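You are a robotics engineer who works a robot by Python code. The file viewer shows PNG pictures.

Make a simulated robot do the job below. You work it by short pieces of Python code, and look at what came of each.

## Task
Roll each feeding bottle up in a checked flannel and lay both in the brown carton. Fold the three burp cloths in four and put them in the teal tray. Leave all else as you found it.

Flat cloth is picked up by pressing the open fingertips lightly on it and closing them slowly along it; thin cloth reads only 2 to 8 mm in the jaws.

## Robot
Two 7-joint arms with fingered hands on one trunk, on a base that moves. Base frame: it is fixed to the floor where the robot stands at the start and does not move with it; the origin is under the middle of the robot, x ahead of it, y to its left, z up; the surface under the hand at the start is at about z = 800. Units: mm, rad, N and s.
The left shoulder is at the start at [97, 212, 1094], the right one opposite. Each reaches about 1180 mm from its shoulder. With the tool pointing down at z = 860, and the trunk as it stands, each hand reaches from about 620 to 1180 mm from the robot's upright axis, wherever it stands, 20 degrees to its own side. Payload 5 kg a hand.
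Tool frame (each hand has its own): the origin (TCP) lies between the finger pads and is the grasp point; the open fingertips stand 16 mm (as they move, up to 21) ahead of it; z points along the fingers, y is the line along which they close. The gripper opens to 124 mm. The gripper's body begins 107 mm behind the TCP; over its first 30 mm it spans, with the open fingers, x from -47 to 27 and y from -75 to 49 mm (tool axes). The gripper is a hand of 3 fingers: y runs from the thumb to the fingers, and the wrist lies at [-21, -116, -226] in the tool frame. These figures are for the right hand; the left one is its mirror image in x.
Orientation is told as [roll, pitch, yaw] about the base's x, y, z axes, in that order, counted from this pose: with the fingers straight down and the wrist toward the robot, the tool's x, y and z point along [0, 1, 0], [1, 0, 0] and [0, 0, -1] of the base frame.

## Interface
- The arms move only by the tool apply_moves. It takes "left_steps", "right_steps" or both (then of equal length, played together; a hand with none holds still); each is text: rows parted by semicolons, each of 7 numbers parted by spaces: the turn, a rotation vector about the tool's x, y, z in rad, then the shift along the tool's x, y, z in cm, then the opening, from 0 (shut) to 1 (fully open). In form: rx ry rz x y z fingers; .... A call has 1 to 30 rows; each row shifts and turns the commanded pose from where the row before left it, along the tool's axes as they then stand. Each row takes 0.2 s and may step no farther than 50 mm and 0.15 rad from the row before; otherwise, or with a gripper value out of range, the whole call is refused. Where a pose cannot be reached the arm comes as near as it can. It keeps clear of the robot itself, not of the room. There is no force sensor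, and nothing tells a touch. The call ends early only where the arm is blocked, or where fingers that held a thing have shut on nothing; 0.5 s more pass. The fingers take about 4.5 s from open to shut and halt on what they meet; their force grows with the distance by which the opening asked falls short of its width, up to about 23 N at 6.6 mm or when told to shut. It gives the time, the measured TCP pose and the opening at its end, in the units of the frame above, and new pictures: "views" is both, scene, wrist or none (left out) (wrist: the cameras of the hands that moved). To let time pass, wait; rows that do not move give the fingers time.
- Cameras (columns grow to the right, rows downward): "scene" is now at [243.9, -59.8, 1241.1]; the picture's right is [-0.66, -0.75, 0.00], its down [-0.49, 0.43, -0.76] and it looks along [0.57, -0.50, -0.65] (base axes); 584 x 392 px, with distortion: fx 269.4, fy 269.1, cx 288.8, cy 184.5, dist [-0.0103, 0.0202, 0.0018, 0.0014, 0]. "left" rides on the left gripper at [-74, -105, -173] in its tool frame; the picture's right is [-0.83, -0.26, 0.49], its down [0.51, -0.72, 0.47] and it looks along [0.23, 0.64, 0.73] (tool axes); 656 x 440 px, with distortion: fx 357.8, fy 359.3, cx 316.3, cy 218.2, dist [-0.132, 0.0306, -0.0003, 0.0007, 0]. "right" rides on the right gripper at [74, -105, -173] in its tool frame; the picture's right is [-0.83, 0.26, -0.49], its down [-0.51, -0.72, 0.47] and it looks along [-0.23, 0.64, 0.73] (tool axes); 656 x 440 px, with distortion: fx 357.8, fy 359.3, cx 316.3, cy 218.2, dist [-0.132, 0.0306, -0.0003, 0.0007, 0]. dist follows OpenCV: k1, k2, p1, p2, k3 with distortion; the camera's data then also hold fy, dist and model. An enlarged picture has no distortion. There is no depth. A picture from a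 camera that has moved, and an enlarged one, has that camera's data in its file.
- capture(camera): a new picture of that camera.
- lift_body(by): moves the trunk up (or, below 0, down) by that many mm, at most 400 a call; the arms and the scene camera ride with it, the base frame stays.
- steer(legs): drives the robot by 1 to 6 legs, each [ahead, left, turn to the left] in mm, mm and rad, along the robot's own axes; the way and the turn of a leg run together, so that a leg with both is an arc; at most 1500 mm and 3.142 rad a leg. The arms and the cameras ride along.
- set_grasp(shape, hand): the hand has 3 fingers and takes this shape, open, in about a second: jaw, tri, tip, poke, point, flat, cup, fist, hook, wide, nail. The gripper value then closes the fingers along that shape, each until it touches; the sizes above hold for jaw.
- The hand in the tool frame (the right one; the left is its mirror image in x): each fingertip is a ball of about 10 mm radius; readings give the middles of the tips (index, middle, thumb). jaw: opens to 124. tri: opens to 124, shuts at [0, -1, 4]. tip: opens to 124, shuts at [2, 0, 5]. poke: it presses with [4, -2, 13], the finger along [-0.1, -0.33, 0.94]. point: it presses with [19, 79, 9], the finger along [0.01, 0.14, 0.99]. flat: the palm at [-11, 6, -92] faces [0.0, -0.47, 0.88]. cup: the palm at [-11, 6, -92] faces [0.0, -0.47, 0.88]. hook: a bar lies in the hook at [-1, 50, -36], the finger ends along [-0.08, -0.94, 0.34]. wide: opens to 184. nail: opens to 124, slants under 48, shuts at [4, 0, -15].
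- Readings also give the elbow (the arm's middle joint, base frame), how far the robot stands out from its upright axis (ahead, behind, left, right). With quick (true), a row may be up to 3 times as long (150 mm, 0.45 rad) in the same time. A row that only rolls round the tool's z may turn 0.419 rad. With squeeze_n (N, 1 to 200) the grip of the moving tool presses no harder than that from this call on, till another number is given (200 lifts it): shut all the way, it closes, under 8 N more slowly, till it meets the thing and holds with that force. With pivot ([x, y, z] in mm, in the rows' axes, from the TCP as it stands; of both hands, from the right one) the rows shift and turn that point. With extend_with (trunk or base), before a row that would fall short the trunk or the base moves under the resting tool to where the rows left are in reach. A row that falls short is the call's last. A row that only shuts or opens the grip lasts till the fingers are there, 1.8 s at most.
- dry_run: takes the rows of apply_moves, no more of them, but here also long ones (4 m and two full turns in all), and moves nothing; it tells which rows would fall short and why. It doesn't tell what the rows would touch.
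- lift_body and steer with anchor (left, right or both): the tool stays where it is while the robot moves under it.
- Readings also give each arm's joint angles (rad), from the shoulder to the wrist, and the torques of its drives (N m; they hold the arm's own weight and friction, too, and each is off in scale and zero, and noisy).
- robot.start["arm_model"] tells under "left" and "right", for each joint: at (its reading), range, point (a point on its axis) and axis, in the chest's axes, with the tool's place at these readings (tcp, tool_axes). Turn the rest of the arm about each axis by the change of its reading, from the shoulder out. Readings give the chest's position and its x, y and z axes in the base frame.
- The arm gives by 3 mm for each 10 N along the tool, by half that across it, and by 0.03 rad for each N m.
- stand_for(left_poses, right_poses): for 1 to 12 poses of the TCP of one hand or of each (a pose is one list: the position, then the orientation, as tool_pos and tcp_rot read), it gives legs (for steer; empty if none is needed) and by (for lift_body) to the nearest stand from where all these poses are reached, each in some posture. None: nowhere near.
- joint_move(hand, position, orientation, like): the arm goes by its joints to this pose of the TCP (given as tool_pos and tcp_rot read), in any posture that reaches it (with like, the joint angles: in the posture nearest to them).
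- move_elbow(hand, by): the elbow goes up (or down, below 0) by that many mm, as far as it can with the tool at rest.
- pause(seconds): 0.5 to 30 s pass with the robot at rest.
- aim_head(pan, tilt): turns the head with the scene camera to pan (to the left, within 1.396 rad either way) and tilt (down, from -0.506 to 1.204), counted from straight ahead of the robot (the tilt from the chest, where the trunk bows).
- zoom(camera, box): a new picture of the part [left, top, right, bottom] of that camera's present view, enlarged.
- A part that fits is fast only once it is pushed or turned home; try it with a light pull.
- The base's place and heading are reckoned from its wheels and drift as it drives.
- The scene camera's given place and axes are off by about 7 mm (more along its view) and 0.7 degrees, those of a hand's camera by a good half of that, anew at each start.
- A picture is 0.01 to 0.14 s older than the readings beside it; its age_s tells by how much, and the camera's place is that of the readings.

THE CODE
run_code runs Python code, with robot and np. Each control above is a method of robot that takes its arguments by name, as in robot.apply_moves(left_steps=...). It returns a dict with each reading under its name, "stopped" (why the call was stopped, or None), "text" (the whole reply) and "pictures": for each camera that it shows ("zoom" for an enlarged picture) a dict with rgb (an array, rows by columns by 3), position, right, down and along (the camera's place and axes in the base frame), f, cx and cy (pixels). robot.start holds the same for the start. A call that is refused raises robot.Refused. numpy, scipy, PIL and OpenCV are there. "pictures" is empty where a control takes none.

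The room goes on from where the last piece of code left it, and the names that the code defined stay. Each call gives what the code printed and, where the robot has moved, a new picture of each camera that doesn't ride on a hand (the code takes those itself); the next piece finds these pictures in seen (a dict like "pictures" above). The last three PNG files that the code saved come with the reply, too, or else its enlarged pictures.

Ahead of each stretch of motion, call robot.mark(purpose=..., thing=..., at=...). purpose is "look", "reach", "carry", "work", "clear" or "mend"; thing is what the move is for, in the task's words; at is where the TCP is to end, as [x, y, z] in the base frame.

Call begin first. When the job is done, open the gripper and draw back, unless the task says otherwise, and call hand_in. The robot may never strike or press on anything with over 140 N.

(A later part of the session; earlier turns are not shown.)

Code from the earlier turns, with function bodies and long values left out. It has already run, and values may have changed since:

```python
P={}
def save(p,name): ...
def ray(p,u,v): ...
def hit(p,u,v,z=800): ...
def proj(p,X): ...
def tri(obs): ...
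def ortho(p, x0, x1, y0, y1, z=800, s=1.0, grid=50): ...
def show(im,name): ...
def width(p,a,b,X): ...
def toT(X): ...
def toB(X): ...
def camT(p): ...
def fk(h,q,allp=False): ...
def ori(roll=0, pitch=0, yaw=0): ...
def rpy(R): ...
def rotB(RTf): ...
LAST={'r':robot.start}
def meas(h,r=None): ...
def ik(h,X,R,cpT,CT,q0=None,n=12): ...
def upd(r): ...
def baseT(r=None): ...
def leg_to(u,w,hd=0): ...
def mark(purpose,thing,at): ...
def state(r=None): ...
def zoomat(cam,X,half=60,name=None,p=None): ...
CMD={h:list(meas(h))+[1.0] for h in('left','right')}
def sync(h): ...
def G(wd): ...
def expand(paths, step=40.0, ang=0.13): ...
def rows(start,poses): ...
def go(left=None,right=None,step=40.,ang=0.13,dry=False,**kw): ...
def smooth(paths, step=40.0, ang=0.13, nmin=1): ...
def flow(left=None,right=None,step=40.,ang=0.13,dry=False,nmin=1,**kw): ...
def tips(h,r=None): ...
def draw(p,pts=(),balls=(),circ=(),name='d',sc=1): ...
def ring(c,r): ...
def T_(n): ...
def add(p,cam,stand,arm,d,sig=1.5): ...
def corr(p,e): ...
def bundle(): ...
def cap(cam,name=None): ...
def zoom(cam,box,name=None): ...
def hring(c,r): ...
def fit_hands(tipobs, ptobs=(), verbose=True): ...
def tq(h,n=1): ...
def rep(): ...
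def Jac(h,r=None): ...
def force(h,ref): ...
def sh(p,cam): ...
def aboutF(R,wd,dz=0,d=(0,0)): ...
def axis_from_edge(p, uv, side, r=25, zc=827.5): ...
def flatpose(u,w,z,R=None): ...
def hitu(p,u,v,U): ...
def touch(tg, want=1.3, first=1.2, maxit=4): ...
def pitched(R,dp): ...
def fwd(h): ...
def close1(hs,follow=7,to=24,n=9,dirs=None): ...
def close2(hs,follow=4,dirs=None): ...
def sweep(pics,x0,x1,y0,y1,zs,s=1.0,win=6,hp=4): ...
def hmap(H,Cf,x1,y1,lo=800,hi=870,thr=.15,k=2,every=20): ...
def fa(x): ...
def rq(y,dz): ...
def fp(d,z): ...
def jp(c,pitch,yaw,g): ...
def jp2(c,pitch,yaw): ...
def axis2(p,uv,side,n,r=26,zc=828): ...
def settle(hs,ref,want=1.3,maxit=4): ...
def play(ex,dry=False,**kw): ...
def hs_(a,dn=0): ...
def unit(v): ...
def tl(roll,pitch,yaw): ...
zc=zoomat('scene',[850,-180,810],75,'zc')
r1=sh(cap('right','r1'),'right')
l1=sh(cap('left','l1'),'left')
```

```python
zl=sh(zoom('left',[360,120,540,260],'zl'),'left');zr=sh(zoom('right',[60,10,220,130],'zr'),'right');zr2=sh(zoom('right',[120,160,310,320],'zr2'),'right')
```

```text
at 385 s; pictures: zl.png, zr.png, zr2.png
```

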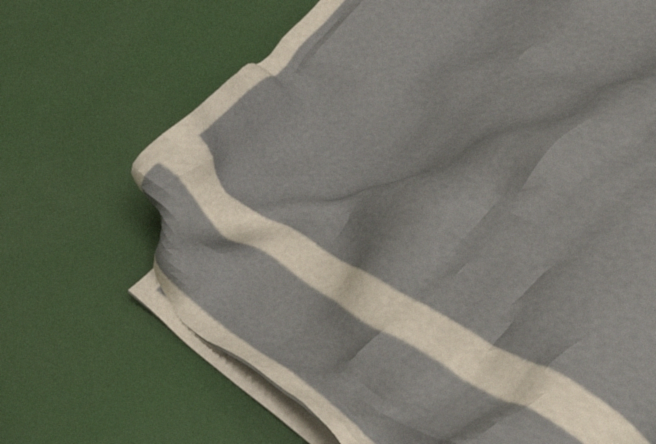

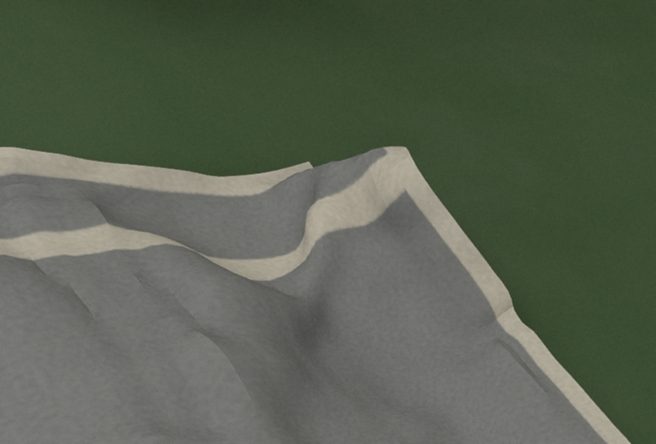

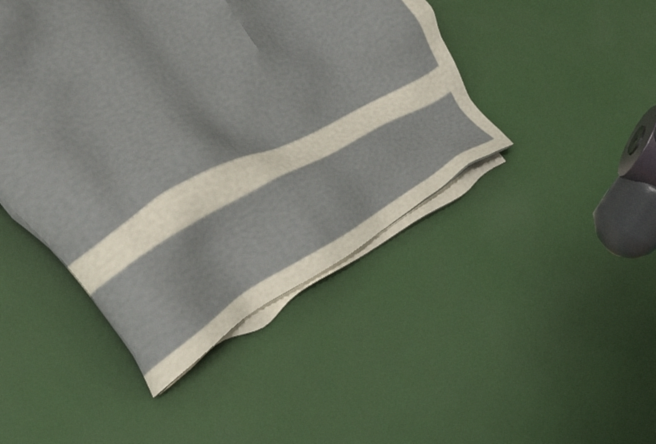

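```python
zs=zoom('scene',[240,148,285,185],'zs')
print('apex',tri([(zl,137,168),(zr,400,148),(zc,182,106)]),'stripe end',tri([(zl,203,134),(zr,408,190),(zc,195,114)]),'kink',tri([(zl,262,66),(zr,510,310),(zc,243,124)]),'lowFL',tri([(zl,128,293),(zr,310,162),(zc,141,145)]))
print('FR',hit(zr2,513,144,810),hit(zr2,506,160,805),'NR',hit(zr2,153,397,806),'NL',hit(l1,509,305,806))
```

```text
apex (array([944.59, -84.1 , 835.03]), [4.7, 1.0, 5.4]) stripe end (array([ 934.85, -100.  ,  834.46]), [1.8, 0.8, 1.1]) kink (array([ 951.51, -137.54,  816.34]), [1.2, 0.5, 0.9]) lowFL (array([935.23, -53.48, 805.36]), [1.7, 0.6, 1.2])
FR [ 948.04 -305.64  810.  ] [ 944.38 -308.47  805.  ] NR [ 793.42 -310.75  806.  ] NL [796.44 -49.67 806.  ]
at 385 s; pictures: zs.png
```

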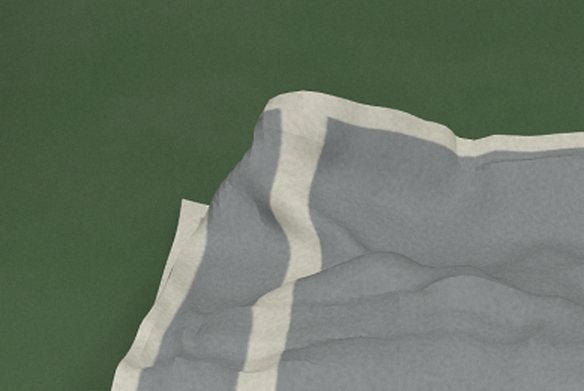

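```python
Rq=ori(0,0,5);gq=np.array([940,-106,827.])
mark('mend','corner of the grey burp cloth',gq)
flow(right=[([915,-200,900],ori(0,0,12),G(50)),(gq+[0,0,40],Rq,G(42)),(gq,Rq,G(42))],left=[([860,70,912],None,None),([870,95,905],None,None),([870,95,905],ori(0,-2,-25),None)],step=24)
za=zoomat('left',[935,-90,820],80,'za')
go(right=[(gq+[-3,0,0],None,G(8),8),(None,None,0)],squeeze_n=9);rep()
zb=zoomat('left',[935,-90,820],80,'zb');zoomat('right',[935,-90,820],110,'zc');
```

```text
left at [870.4  92.9 904.8] [ -0.1  -2.2 -25. ] err [ 0.4 -2.1 -0.2] grip 54.2
right at [ 940.1 -106.3  827. ] [-0.2 -0.1  5. ] err [ 0.1 -0.3 -0. ] grip 43.8
right at [ 936.9 -106.5  827.2] [-0.2 -0.1  5. ] err [-0.1 -0.5  0.2] grip 14.2
left [45.04 -1.87 18.92 -0.13  0.04  1.29 -0.01] [[-9.2, 37.8, 5.4], [16.2, 37.9, 5.1], [0.8, -37.5, 4.1]]
right [59.94 -2.97 10.65  5.25 -0.96  1.18  0.21] [[8.0, 12.5, 2.6], [-15.0, 15.5, 4.5], [1.1, -8.0, 1.6]]
at 393 s; pictures: scene, za.png, zb.png, zc.png
```

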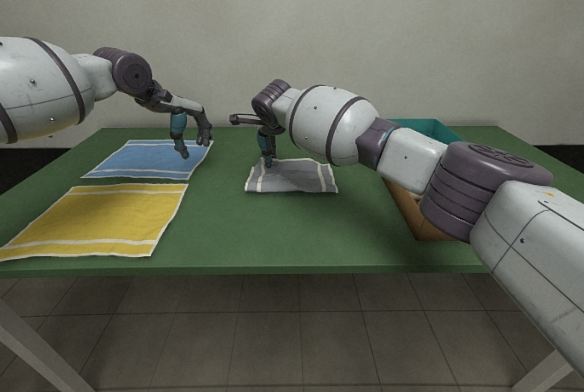

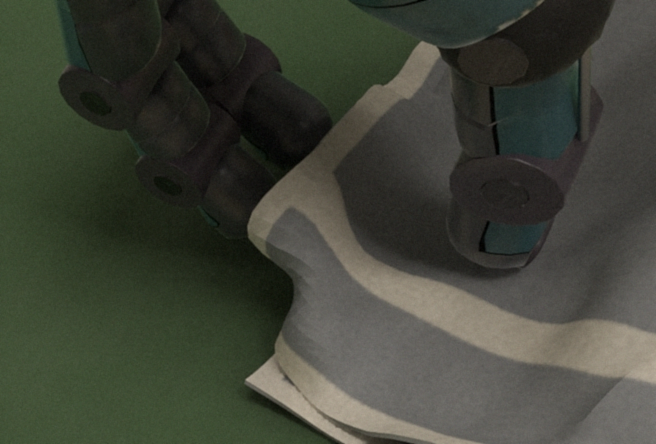

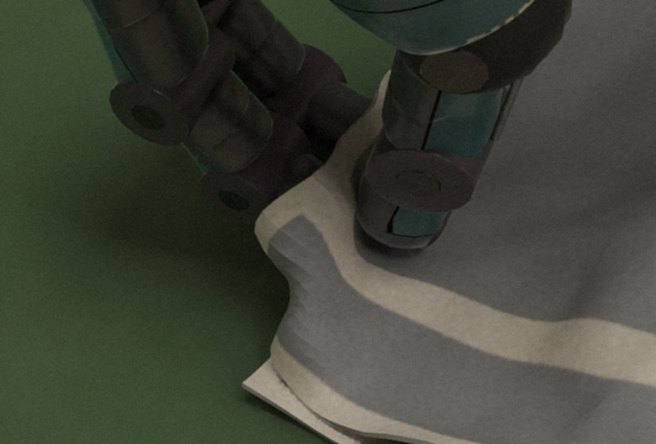

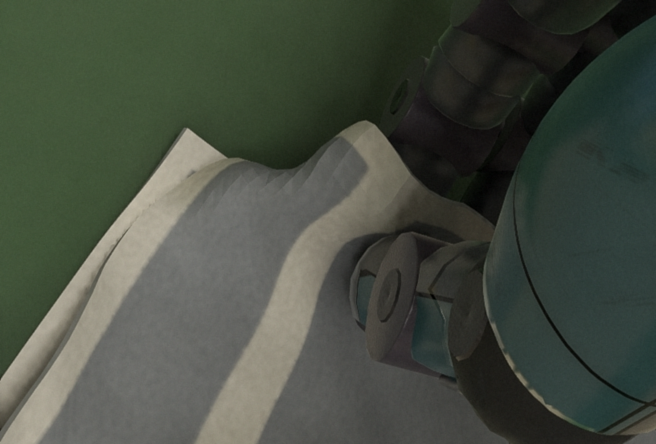

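```python
go(right=[([922,-106,867],ori(0,-10,5),0)],step=12);rep()
zb=zoomat('left',[925,-90,840],90,'zb');zoomat('right',[925,-90,850],130,'zc');zoomat('scene',[925,-90,850],30,'za');
```

```text
right at [ 921.4 -106.5  867.4] [ -0.4 -10.1   5.1] err [-0.6 -0.5  0.4] grip 9.0
left [45.57 -2.13 19.14 -0.16 -0.08  1.19 -0.09] [[-9.2, 37.8, 5.4], [16.2, 37.9, 5.1], [0.8, -37.5, 4.1]]
right [58.1  -1.11 12.43  2.99 -1.43  1.29  0.34] [[7.8, 12.5, 3.5], [-14.4, 12.1, 4.9], [1.0, -7.0, 1.1]]
at 394 s; pictures: scene, zb.png, zc.png, za.png
```

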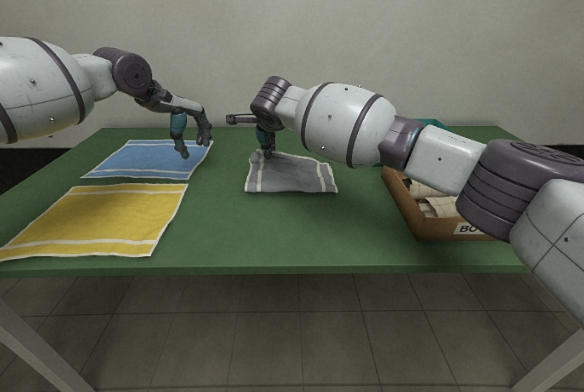

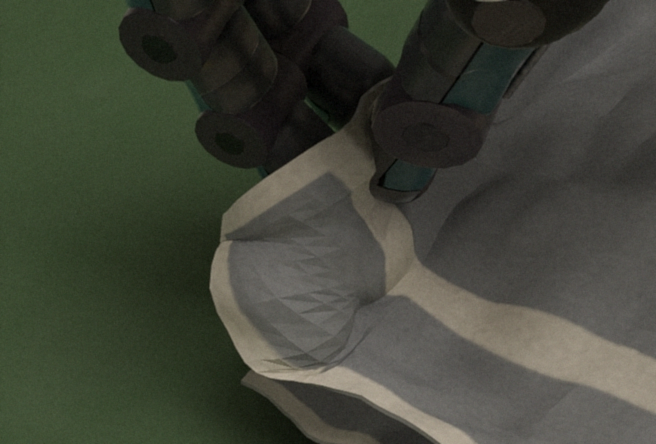

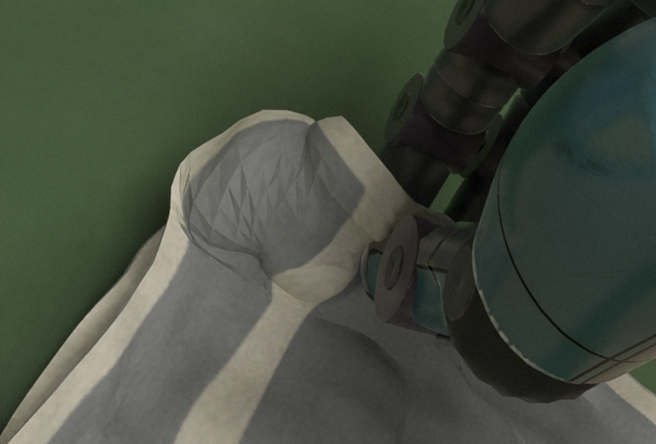

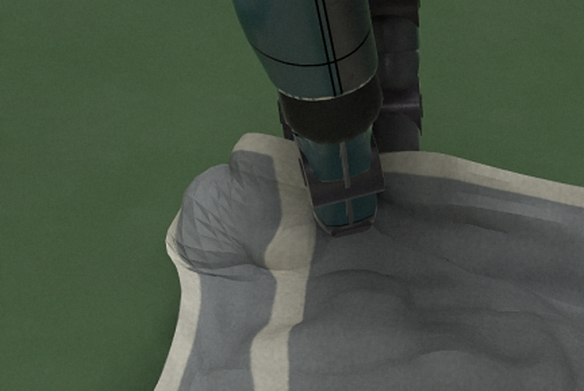

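```python
flow(right=[([940,-102,850],ori(0,2,5),0),([940,-107,827],ori(0,10,5),0)],step=10)
mark('clear','grey burp cloth',[880,-330,900])
go(right=[([946,-107,828],None,G(26),5),(None,None,G(26))],squeeze_n=9)
flow(right=[([958,-112,860],None,None),([930,-230,905],ori(0,0,15),G(45)),([860,-385,915],ori(0,-2,25),G(56))],step=28)
zc=zoomat('scene',[860,-180,810],65,'zc');r1=sh(cap('right','r1'),'right');l1=sh(cap('left','l1'),'left');
```

```text
right at [ 939.4 -108.   827. ] [-0.  10.1  5. ] err [-0.6 -1.  -0. ] grip 9.0
right at [ 945.1 -108.1  827.7] [-0.1  9.9  5. ] err [-0.9 -1.1 -0.3] grip 25.5
right at [ 859.3 -385.9  915.4] [-0.3 -2.3 25.1] err [-0.7 -0.9  0.4] grip 55.1
at 400 s; pictures: scene, zc.png, r1.png, l1.png
```

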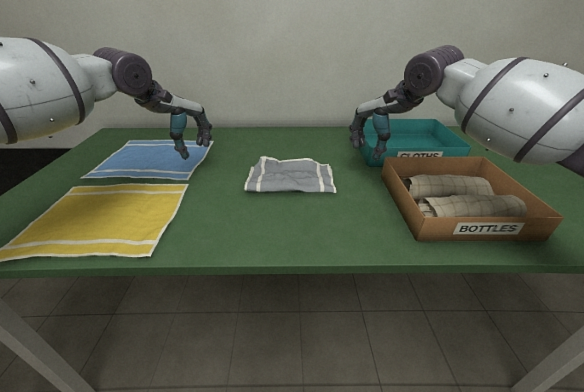

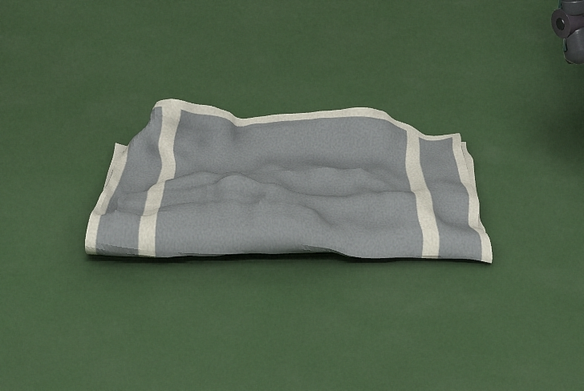

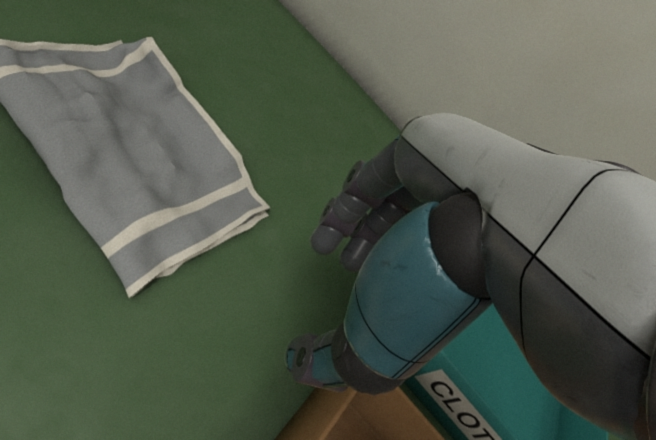

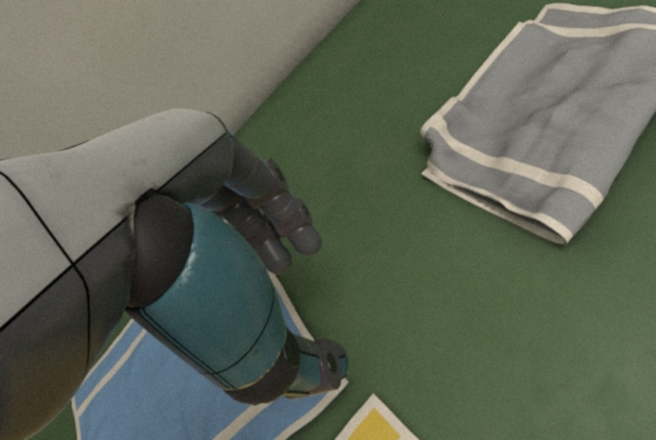

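```python
zl=sh(zoom('left',[400,95,520,205],'zl'),'left');zr=sh(zoom('right',[70,15,190,105],'zr'),'right');zs=zoom('scene',[243,150,283,178],'zs')
```

```text
at 400 s; pictures: zl.png, zr.png, zs.png
```

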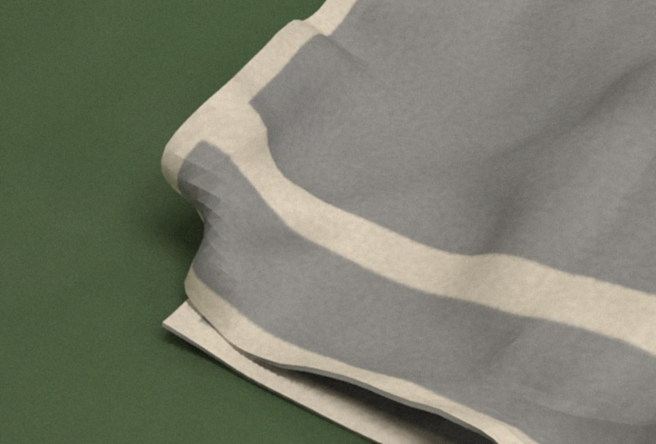

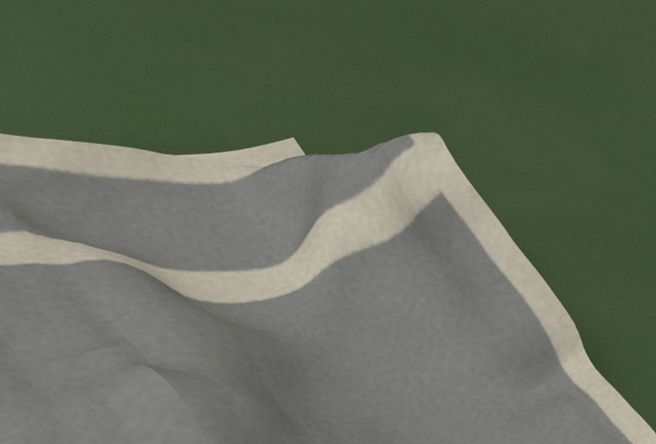

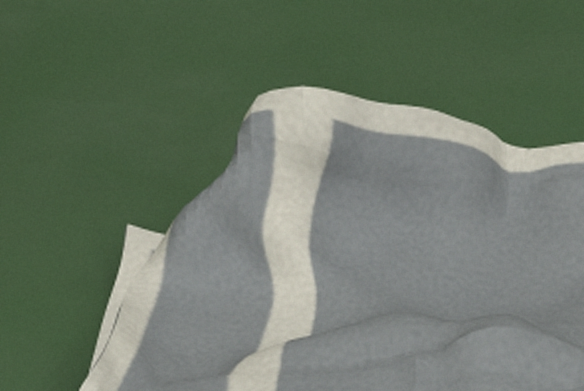

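```python
print(tri([(zl,165,160),(zr,432,133),(zs,262,92)]),tri([(zl,250,101),(zr,441,192),(zs,335,120)]))
Rq=ori(0,0,8);gq=np.array([938,-102,827.])
mark('mend','corner of the grey burp cloth',gq)
RLp=ori(0,-48,-80)
flow(right=[([915,-200,900],ori(0,0,12),G(50)),(gq+[0,0,40],Rq,G(42)),(gq,Rq,G(42))],left=[([880,80,905],ori(0,-20,-45),G(45)),([900,60,895],ori(0,-40,-70),G(36)),([905,45,885],RLp,G(34))],step=24,ang=.14)
go(right=[(gq+[-3,0,0],None,G(8),8),(None,None,0)],squeeze_n=9)
go(right=[([920,-104,872],ori(14,-10,8),0)],step=12);state()
zb=sh(zoomat('left',[920,-70,865],90,'zb'),'left');zr=sh(zoomat('right',[920,-70,865],130,'zc'),'right');zs=zoomat('scene',[920,-70,865],30,'za');
```

```text
(array([952.45, -80.17, 831.3 ]), [3.1, 0.3, 3.2]) (array([941.69, -99.33, 831.8 ]), [0.9, 0.1, 0.8])
left at [905.1  42.6 884.4] [  0.3 -48.5 -80.1] err [ 0.1 -2.4 -0.6] grip 33.9
right at [ 937.6 -103.2  827.2] [-0.2  0.   8.2] err [-0.4 -1.2  0.2] grip 43.5
right at [ 934.1 -102.7  827.1] [-0.2 -0.1  8.2] err [-0.9 -0.7  0.1] grip 0.0
right at [ 918.4 -104.8  872.8] [ 13.7 -10.    8.1] err [-1.6 -0.8  0.8] grip 0.0
left [904.7  42.6 884.7] [  0.1 -48.1 -79.9] grip 33.9 jaw q [ 1.89  0.44 -0.88  0.42  2.44 -1.49 -1.6 ] elbow [447. 216. 986.]
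right [ 918.4 -104.8  872.8] [ 13.7 -10.    8.1] grip 0.0 jaw q [ 1.97  0.33 -1.26  1.25  0.87 -0.97  0.88] elbow [ 467. -508. 1005.]
t 410.1 base (array([ -86.99, -169.36]), np.float64(-0.004402838989451652)) chest [  -3. -173. 1108.]
at 410 s; pictures: scene, zb.png, zc.png, za.png
```

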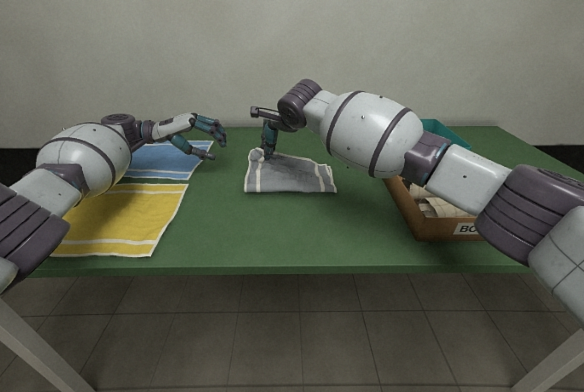

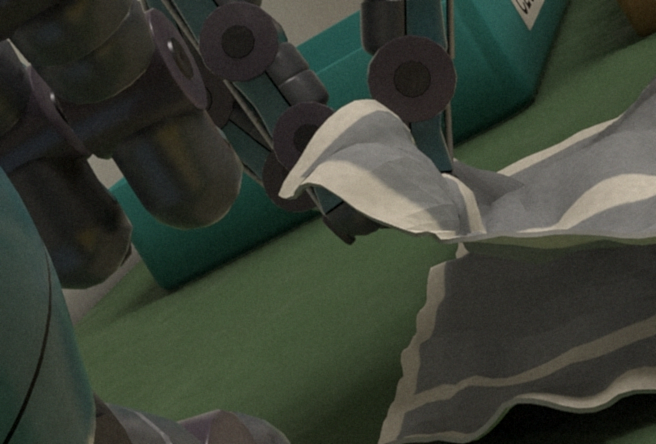

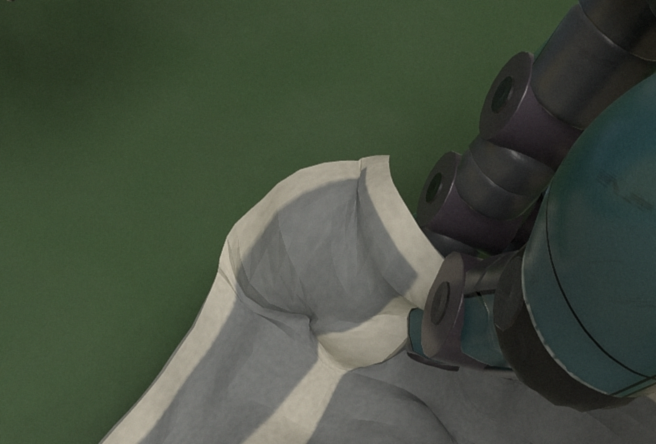

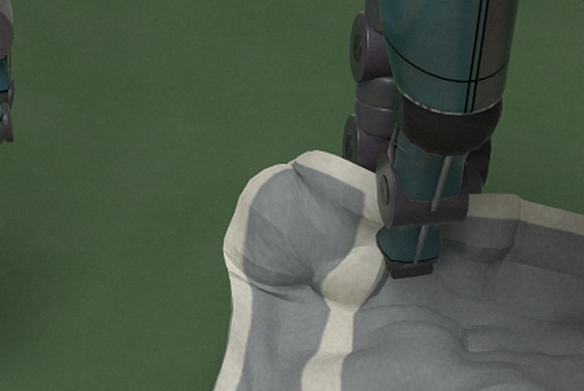

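```python
state()
for c in ['scene','left','right']:
    cap(c,'n'+c[0])
from PIL import Image
ims=[P['ns']['rgb'],P['nl']['rgb'],P['nr']['rgb']]
for n,i in zip('slr',ims):
    Image.fromarray(i).resize((i.shape[1]*2,i.shape[0]*2),Image.LANCZOS).save(f'/tmp/n{n}.png')
```

```text
left [904.7  42.6 884.7] [  0.1 -48.1 -79.9] grip 33.9 jaw q [ 1.89  0.44 -0.88  0.42  2.44 -1.49 -1.6 ] elbow [447. 216. 986.]
right [ 918.4 -104.8  872.8] [ 13.7 -10.    8.1] grip 0.0 jaw q [ 1.97  0.33 -1.26  1.25  0.87 -0.97  0.88] elbow [ 467. -508. 1005.]
t 410.1 base (array([ -86.99, -169.36]), np.float64(-0.004402838989451652)) chest [  -3. -173. 1108.]
at 410 s; pictures: ns.png, nl.png, nr.png
```

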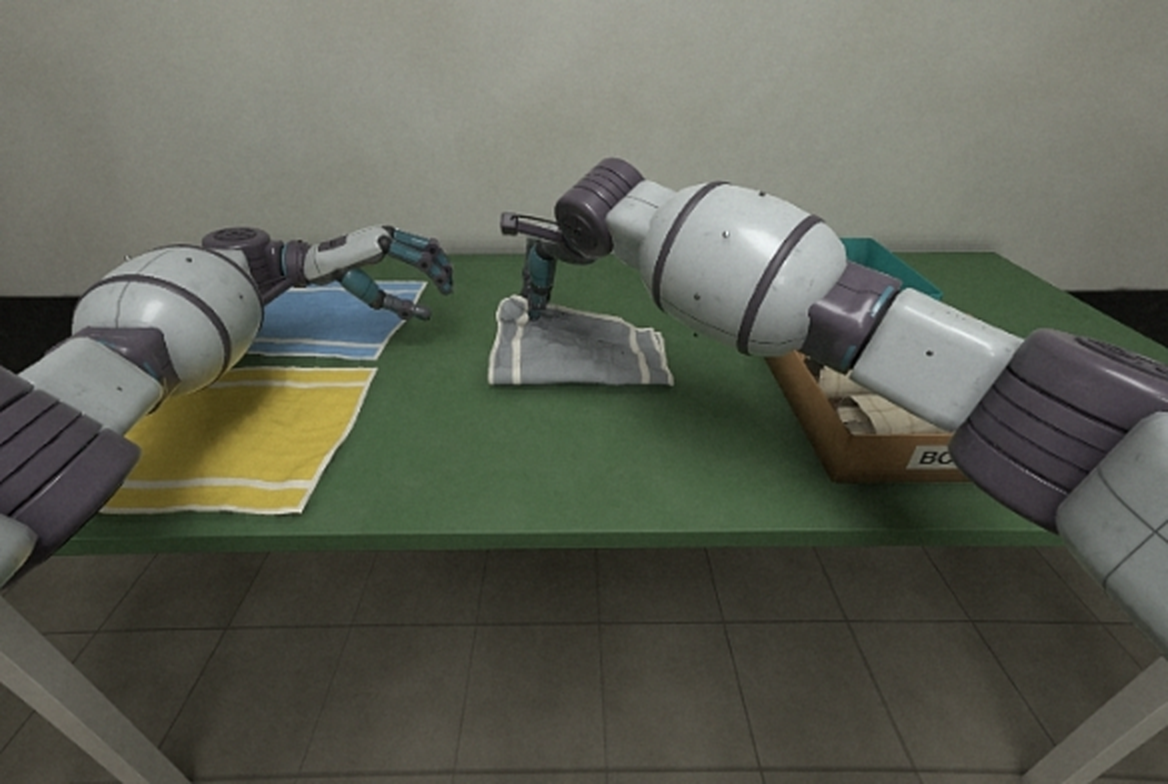

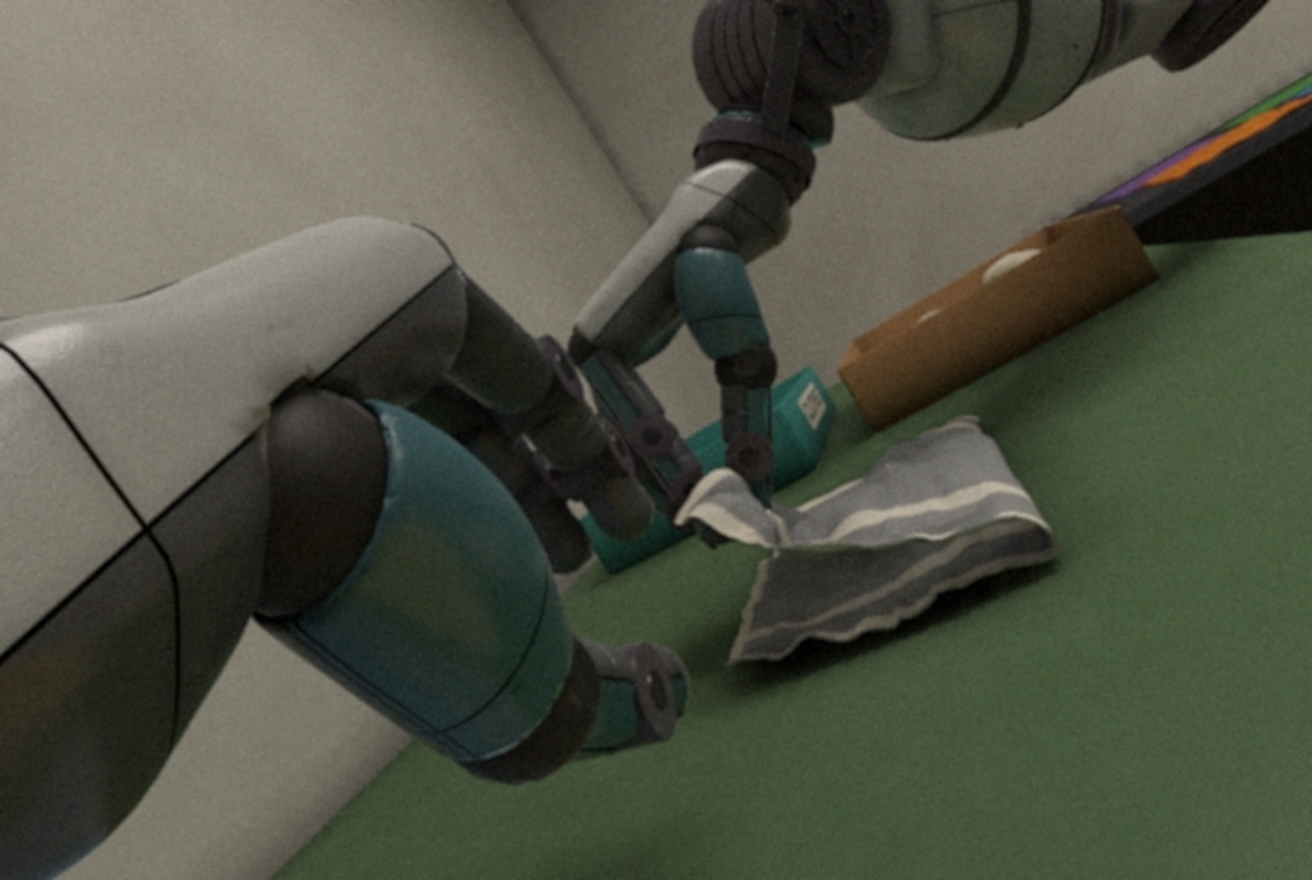

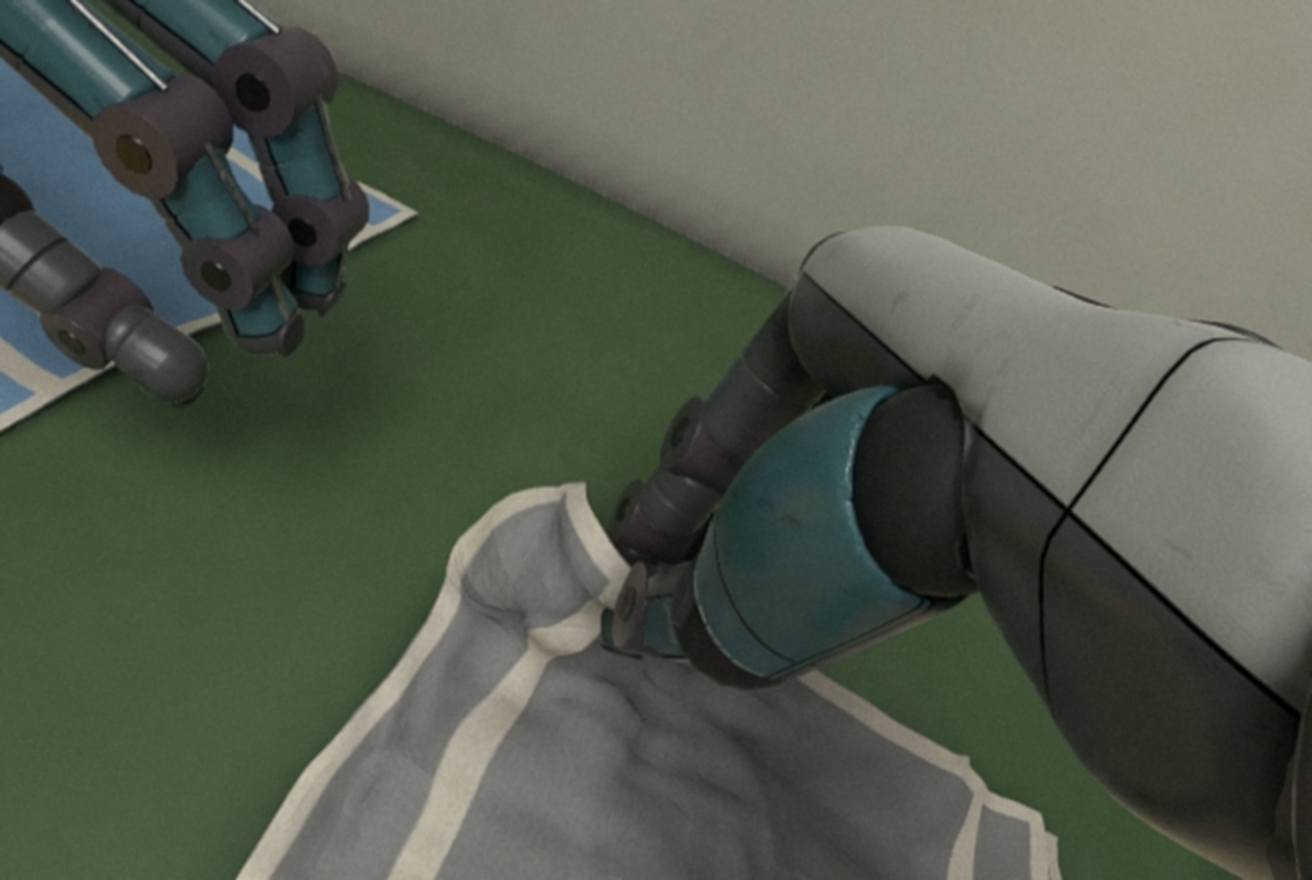

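```python
zoom('left',[300,205,420,285],'zb');zoom('right',[200,215,350,335],'zc');zoom('scene',[225,130,300,180],'za')
for n in ['za','zb','zc']:
    im=P[n]['rgb'];print(im.shape)
    Image.fromarray(im).resize((im.shape[1]*2,im.shape[0]*2),Image.LANCZOS).save(f'/tmp/{n}.png')
print(tips('left'),tips('right'))
```

```text
(391, 584, 3)
(444, 656, 3)
(444, 656, 3)
[[901.18  20.51 900.15]
 [924.29  24.18 901.91]
 [902.22  57.38 861.08]] [[ 922.65  -93.83  870.08]
 [ 924.96 -117.98  864.93]
 [ 908.71 -105.01  866.28]]
at 410 s; pictures: za.png, zb.png, zc.png
```

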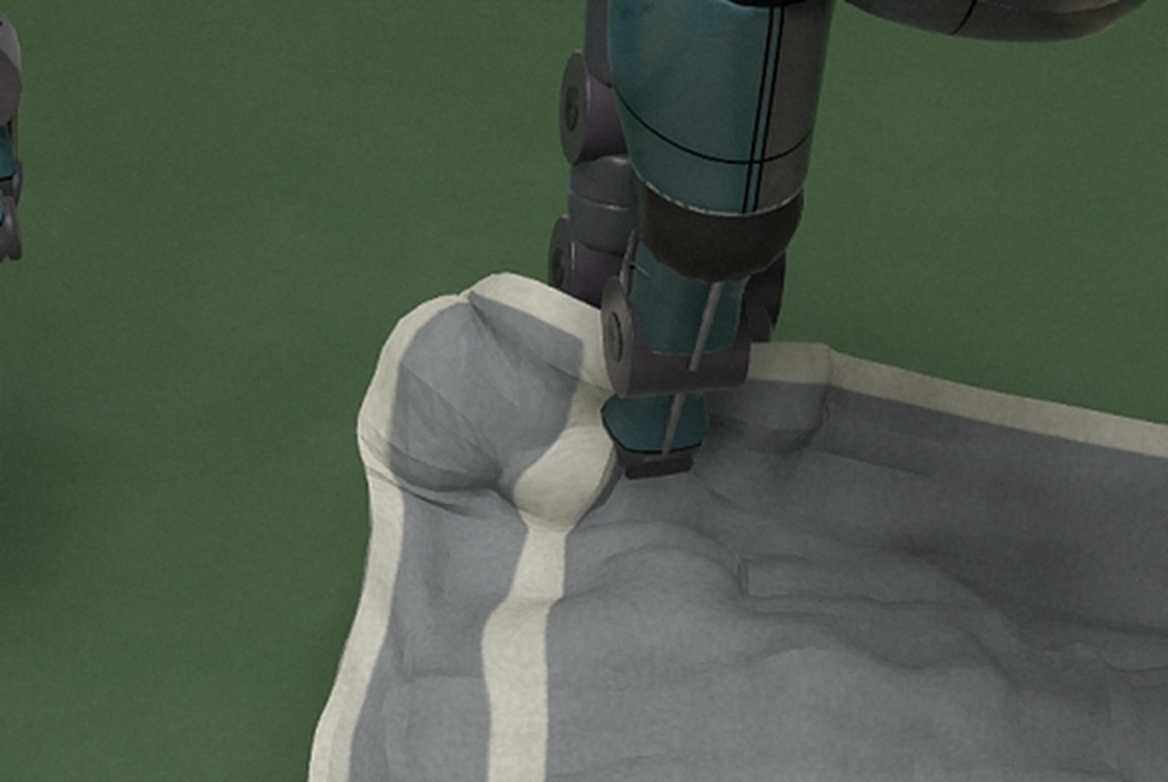

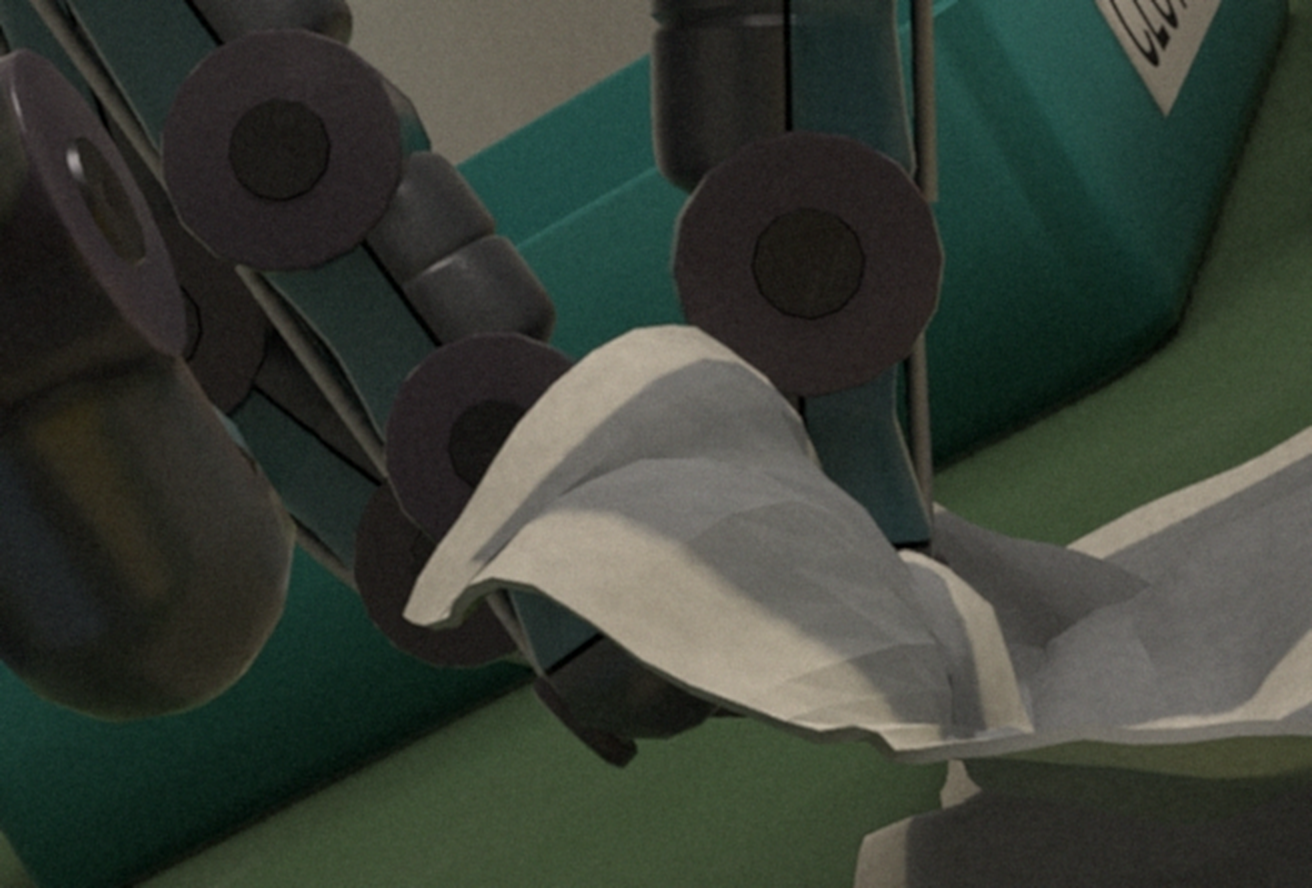

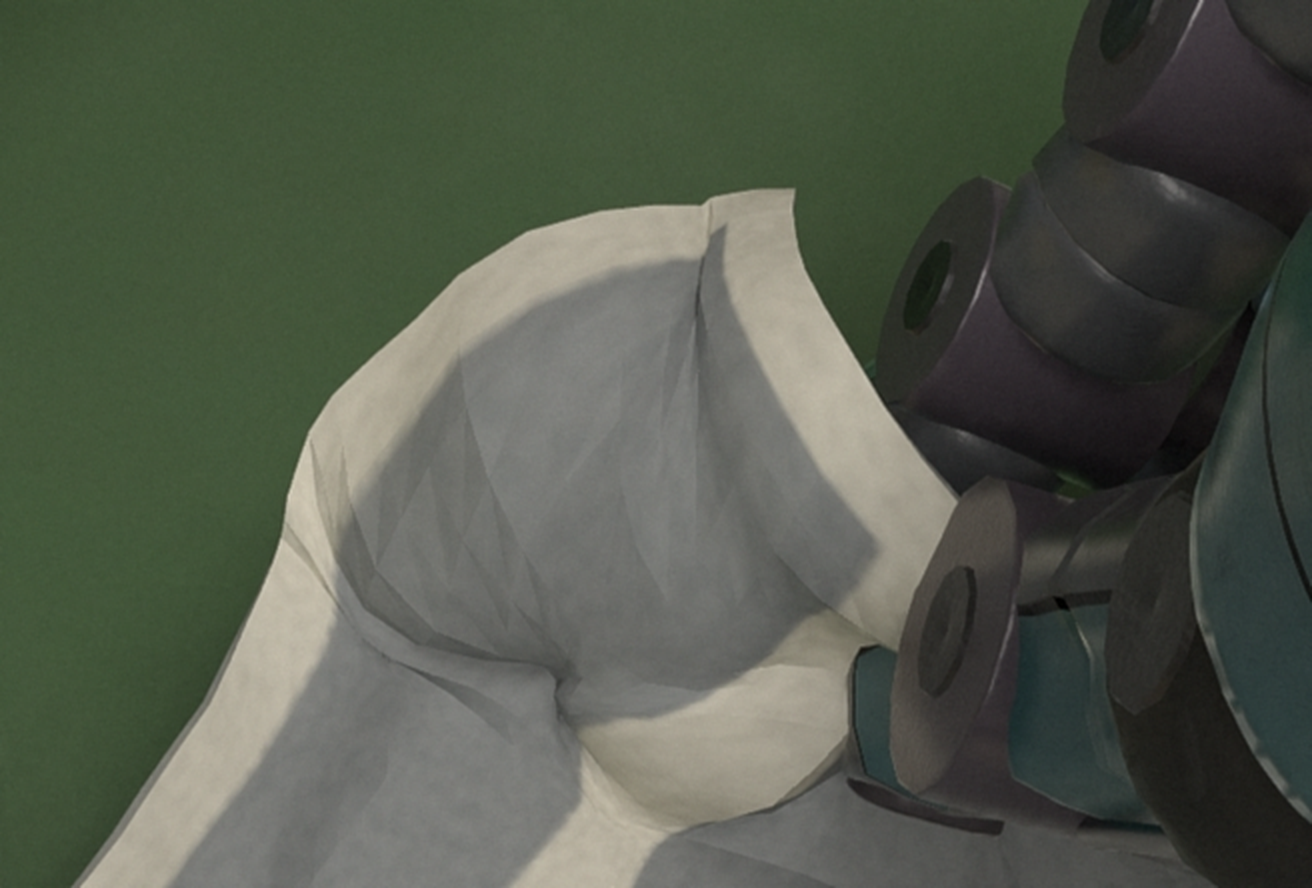

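```python
zb=sh(P['zb'],'left');zc=sh(P['zc'],'right');za=P['za']
print('tip',tri([(zb,412/2,610/2),(zc,793/2,190/2)]),tri([(zb,412/2,610/2),(zc,793/2,190/2),(za,500/2,274/2)]))
print('kink',tri([(zb,487/2,583/2),(zc,707/2,203/2),(za,465/2,292/2)]))
print('left edge',tri([(zb,900/2,755/2),(zc,288/2,520/2),(za,365/2,468/2)]))
nl=sh(P['nl'],'left')
print('lower corner',hit(nl,728/2,662/2,806))
print('fold left',hit(nl,1052/2,562/2,806), hit(P['ns'],490/2,383/2,810))
```

```text
tip (array([930.89, -74.09, 873.9 ]), [0.8, 0.8]) (array([931.16, -74.3 , 874.93]), [0.6, 1.7, 1.9])
kink (array([922.61, -68.8 , 875.6 ]), [1.3, 0.4, 1.7])
left edge (array([893.09, -51.07, 852.53]), [1.1, 1.5, 2.2])
lower corner [943.74 -68.92 806.  ]
fold left [799.6  -33.71 806.  ] [794.43 -49.47 810.  ]
at 410 s; pictures: none, as the robot has not moved
```

```python
mark('mend','grey burp cloth corner',[915,-60,860])
upd(robot.set_grasp(shape='poke',hand='left'))
print(LAST['r']['left_fingertips'],LAST['r']['left_opening'] if 'left_opening' in LAST['r'] else list(LAST['r'].keys()))
CMD['left'][2]=1.0
Rl=ori(0,-33,-72)
print(go(left=[([915,-45,868],Rl,None)],dry=True))
print(go(left=[([915,-62,822],Rl,None)],dry=True))
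print(np.array(LAST['r']['left_fingertips'])@Rl.T)
```

```text
[[-1.9, 12.9, 7.4], [12.4, -4.0, -50.6], [-51.6, 44.0, -36.9]] ['stopped', 'text', 'time', 'left_tool_pos', 'left_tcp_rot', 'left_grip_width', 'left_shape', 'left_fingertips', 'left_joint angles', 'left_joint torques', 'left_elbow', 'right_tool_pos', 'right_tcp_rot', 'right_grip_width', 'right_shape', 'right_fingertips', 'right_joint angles', 'right_joint torques', 'right_elbow', 'trunk travel left (down, up)', 'robot x, y, heading', 'stands out', 'chest position', 'chest axes', 'head pan, tilt', 'pictures']
3 rows: every row is in reach
left fingertips at the last pose, as now bent (base frame): [[860.0, -323.0, 869.0], [874.0, -277.0, 908.0], [810.0, -327.0, 923.0]]
{'stopped': None, 'text': 'every row is in reach\nleft fingertips at the last pose, as now bent (base frame): [[860.0, -323.0, 869.0], [874.0, -277.0, 908.0], [810.0, -327.0, 923.0]]', 'every row is in reach': '', 'left fingertips at the last pose, as now bent (base frame)': [[860.0, -323.0, 869.0], [874.0, -277.0, 908.0], [810.0, -327.0, 923.0]], 'pictures': {}}
4 rows: every row is in reach
left fingertips at the last pose, as now bent (base frame): [[855.0, -339.0, 823.0], [869.0, -293.0, 862.0], [805.0, -343.0, 877.0]]
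{'stopped': None, 'text': 'every row is in reach\nleft fingertips at the last pose, as now bent (base frame): [[855.0, -339.0, 823.0], [869.0, -293.0, 862.0], [805.0, -343.0, 877.0]]', 'every row is in reach': '', 'left fingertips at the last pose, as now bent (base frame)': [[855.0, -339.0, 823.0], [869.0, -293.0, 862.0], [805.0, -343.0, 877.0]], 'pictures': {}}
[[  2.78 -14.71   0.82]
 [  2.24  33.23  40.26]
 [-43.88 -31.93  54.91]]
at 412 s; pictures: scene
```

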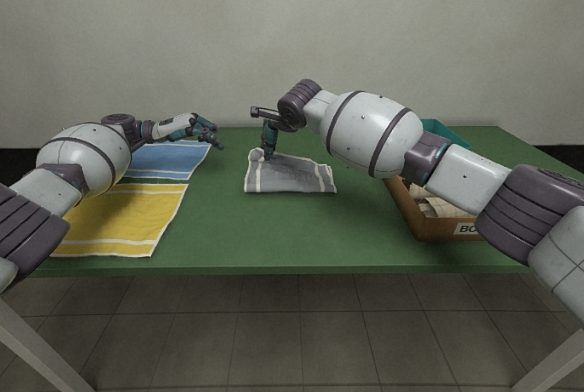

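```python
print(LAST['r']['text'][:1500])
zoom('scene',[140,95,290,195],'za');cap('right','nr');cap('left','nl')
for n in ['za','nr','nl']:
    im=P[n]['rgb'];Image.fromarray(im).resize((int(im.shape[1]*1.5),int(im.shape[0]*1.5)),Image.LANCZOS).save(f'/tmp/{n}.png')
```

```text
time: 411.9
left_tool_pos: [879.0, -218.9, 884.5]
left_tcp_rot: [0.002, -0.838, -1.686]
left_grip_width: 0.0
left_shape: poke
left_fingertips: [[-1.9, 12.9, 7.4], [12.4, -4.0, -50.6], [-51.6, 44.0, -36.9]]
left_joint angles: [1.892, 0.44, -0.881, 0.421, 2.443, -1.491, -1.602]
left_joint torques: [52.03, 5.12, 8.12, 10.65, 1.92, -0.11, -0.05]
left_elbow: [489.9, 78.1, 986.0]
right_tool_pos: [849.8, -364.3, 872.3]
right_tcp_rot: [0.239, -0.173, -0.15]
right_grip_width: 0.0
right_shape: jaw
right_fingertips: [[9.1, 5.2, 6.0], [-15.6, 3.2, 5.0], [0.0, -10.6, 4.9]]
right_joint angles: [1.972, 0.326, -1.258, 1.244, 0.876, -0.972, 0.876]
right_joint torques: [57.25, -0.69, 11.81, 6.26, -0.66, 1.67, 0.35]
right_elbow: [301.0, -621.1, 1005.0]
trunk travel left (down, up): [-286.0, 278.0]
robot x, y, heading: [-132.0, -137.2, -0.296]
stands out: [1060.0, 300.0, 530.0, 430.0]
chest position: [-52.0, -164.6, 1108.0]
chest axes: [[0.777, -0.2375, -0.583], [0.2923, 0.9563, 0.0], [0.5575, -0.1704, 0.8125]]
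head pan, tilt: [0.0, 0.6]
at 412 s; pictures: za.png, nr.png, nl.png
```

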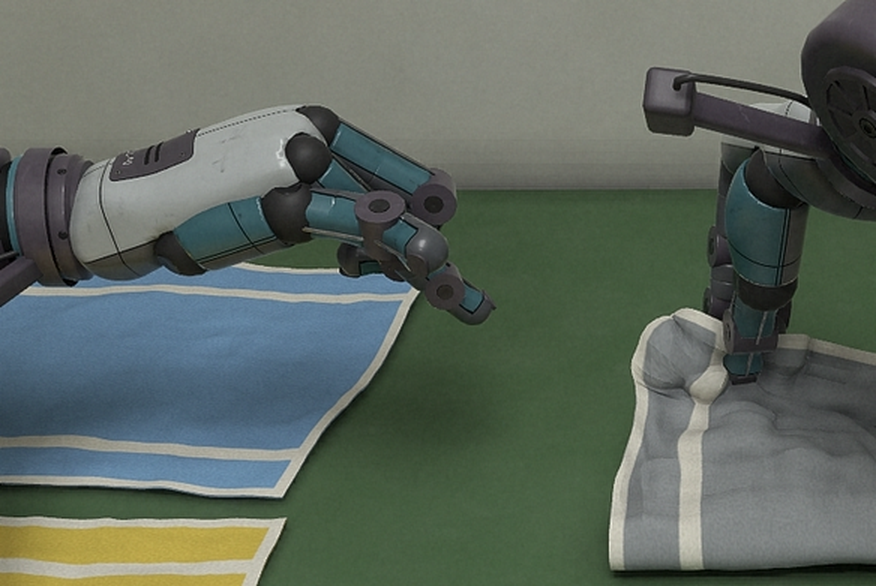

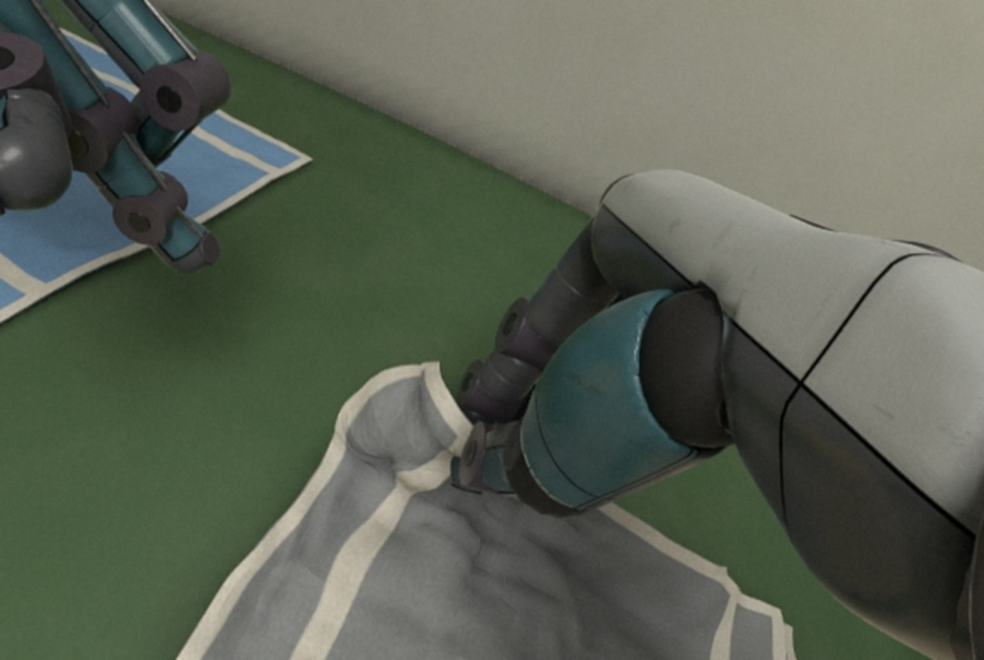

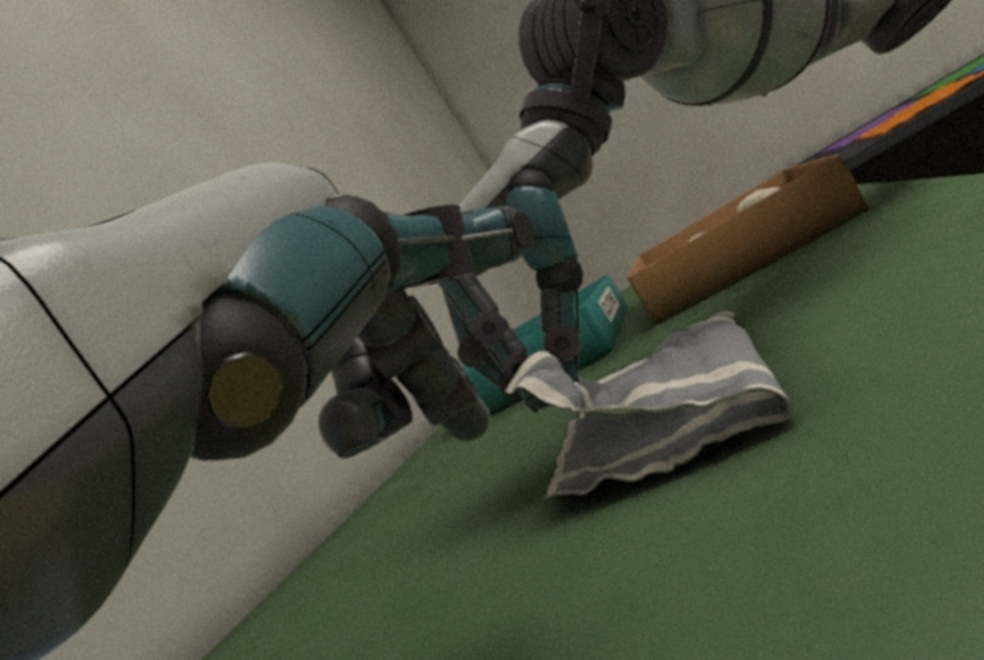

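```python
Rl=ori(0,-33,-72);bo=Rl@np.array([-1.9,12.9,7.4])
go(left=[(np.array([914,-52,866])-bo,Rl,1.0,7)],right=[([924,-109,834],ori(12,-10,8),0,7)],squeeze_n=9)
state();print(tips('left'),tips('right'))
zoomat('left',[925,-75,830],60,'zb');zoomat('right',[925,-75,830],80,'zc');zoomat('scene',[925,-75,830],45,'za')
for n in ['za','zb','zc']:
    im=P[n]['rgb'];Image.fromarray(im).resize((int(im.shape[1]*1.5),int(im.shape[0]*1.5)),Image.LANCZOS).save(f'/tmp/{n}.png')
```

```text
left at [910.6 -39.9 864.6] [  0.3 -33.1 -72.5] err [-0.6 -2.6 -0.6] grip 0.0
right at [ 922.7 -109.7  834.2] [ 11.8 -10.    8.1] err [-1.3 -0.7  0.2] grip 0.0
left [910.6 -39.9 864.6] [  0.3 -33.1 -72.5] grip 0.0 poke q [ 1.86  0.53 -1.03  0.86  2.25 -1.09 -1.29] elbow [427. 250. 973.]
right [ 922.7 -109.7  834.2] [ 11.8 -10.    8.1] grip 0.0 jaw q [ 1.94  0.32 -1.27  1.22  0.83 -0.95  0.88] elbow [ 464. -504.  988.]
t 413.8 base (array([ -86.99, -169.36]), np.float64(-0.004402838989451652)) chest [  -2. -173. 1108.]
[[912.18 -54.73 865.99]
 [913.41  -3.16 909.71]
 [858.07 -72.89 930.1 ]] [[ 927.01  -98.82  831.15]
 [ 929.2  -123.14  826.8 ]
 [ 913.03 -110.04  827.63]]
at 414 s; pictures: scene, za.png, zb.png, zc.png
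```

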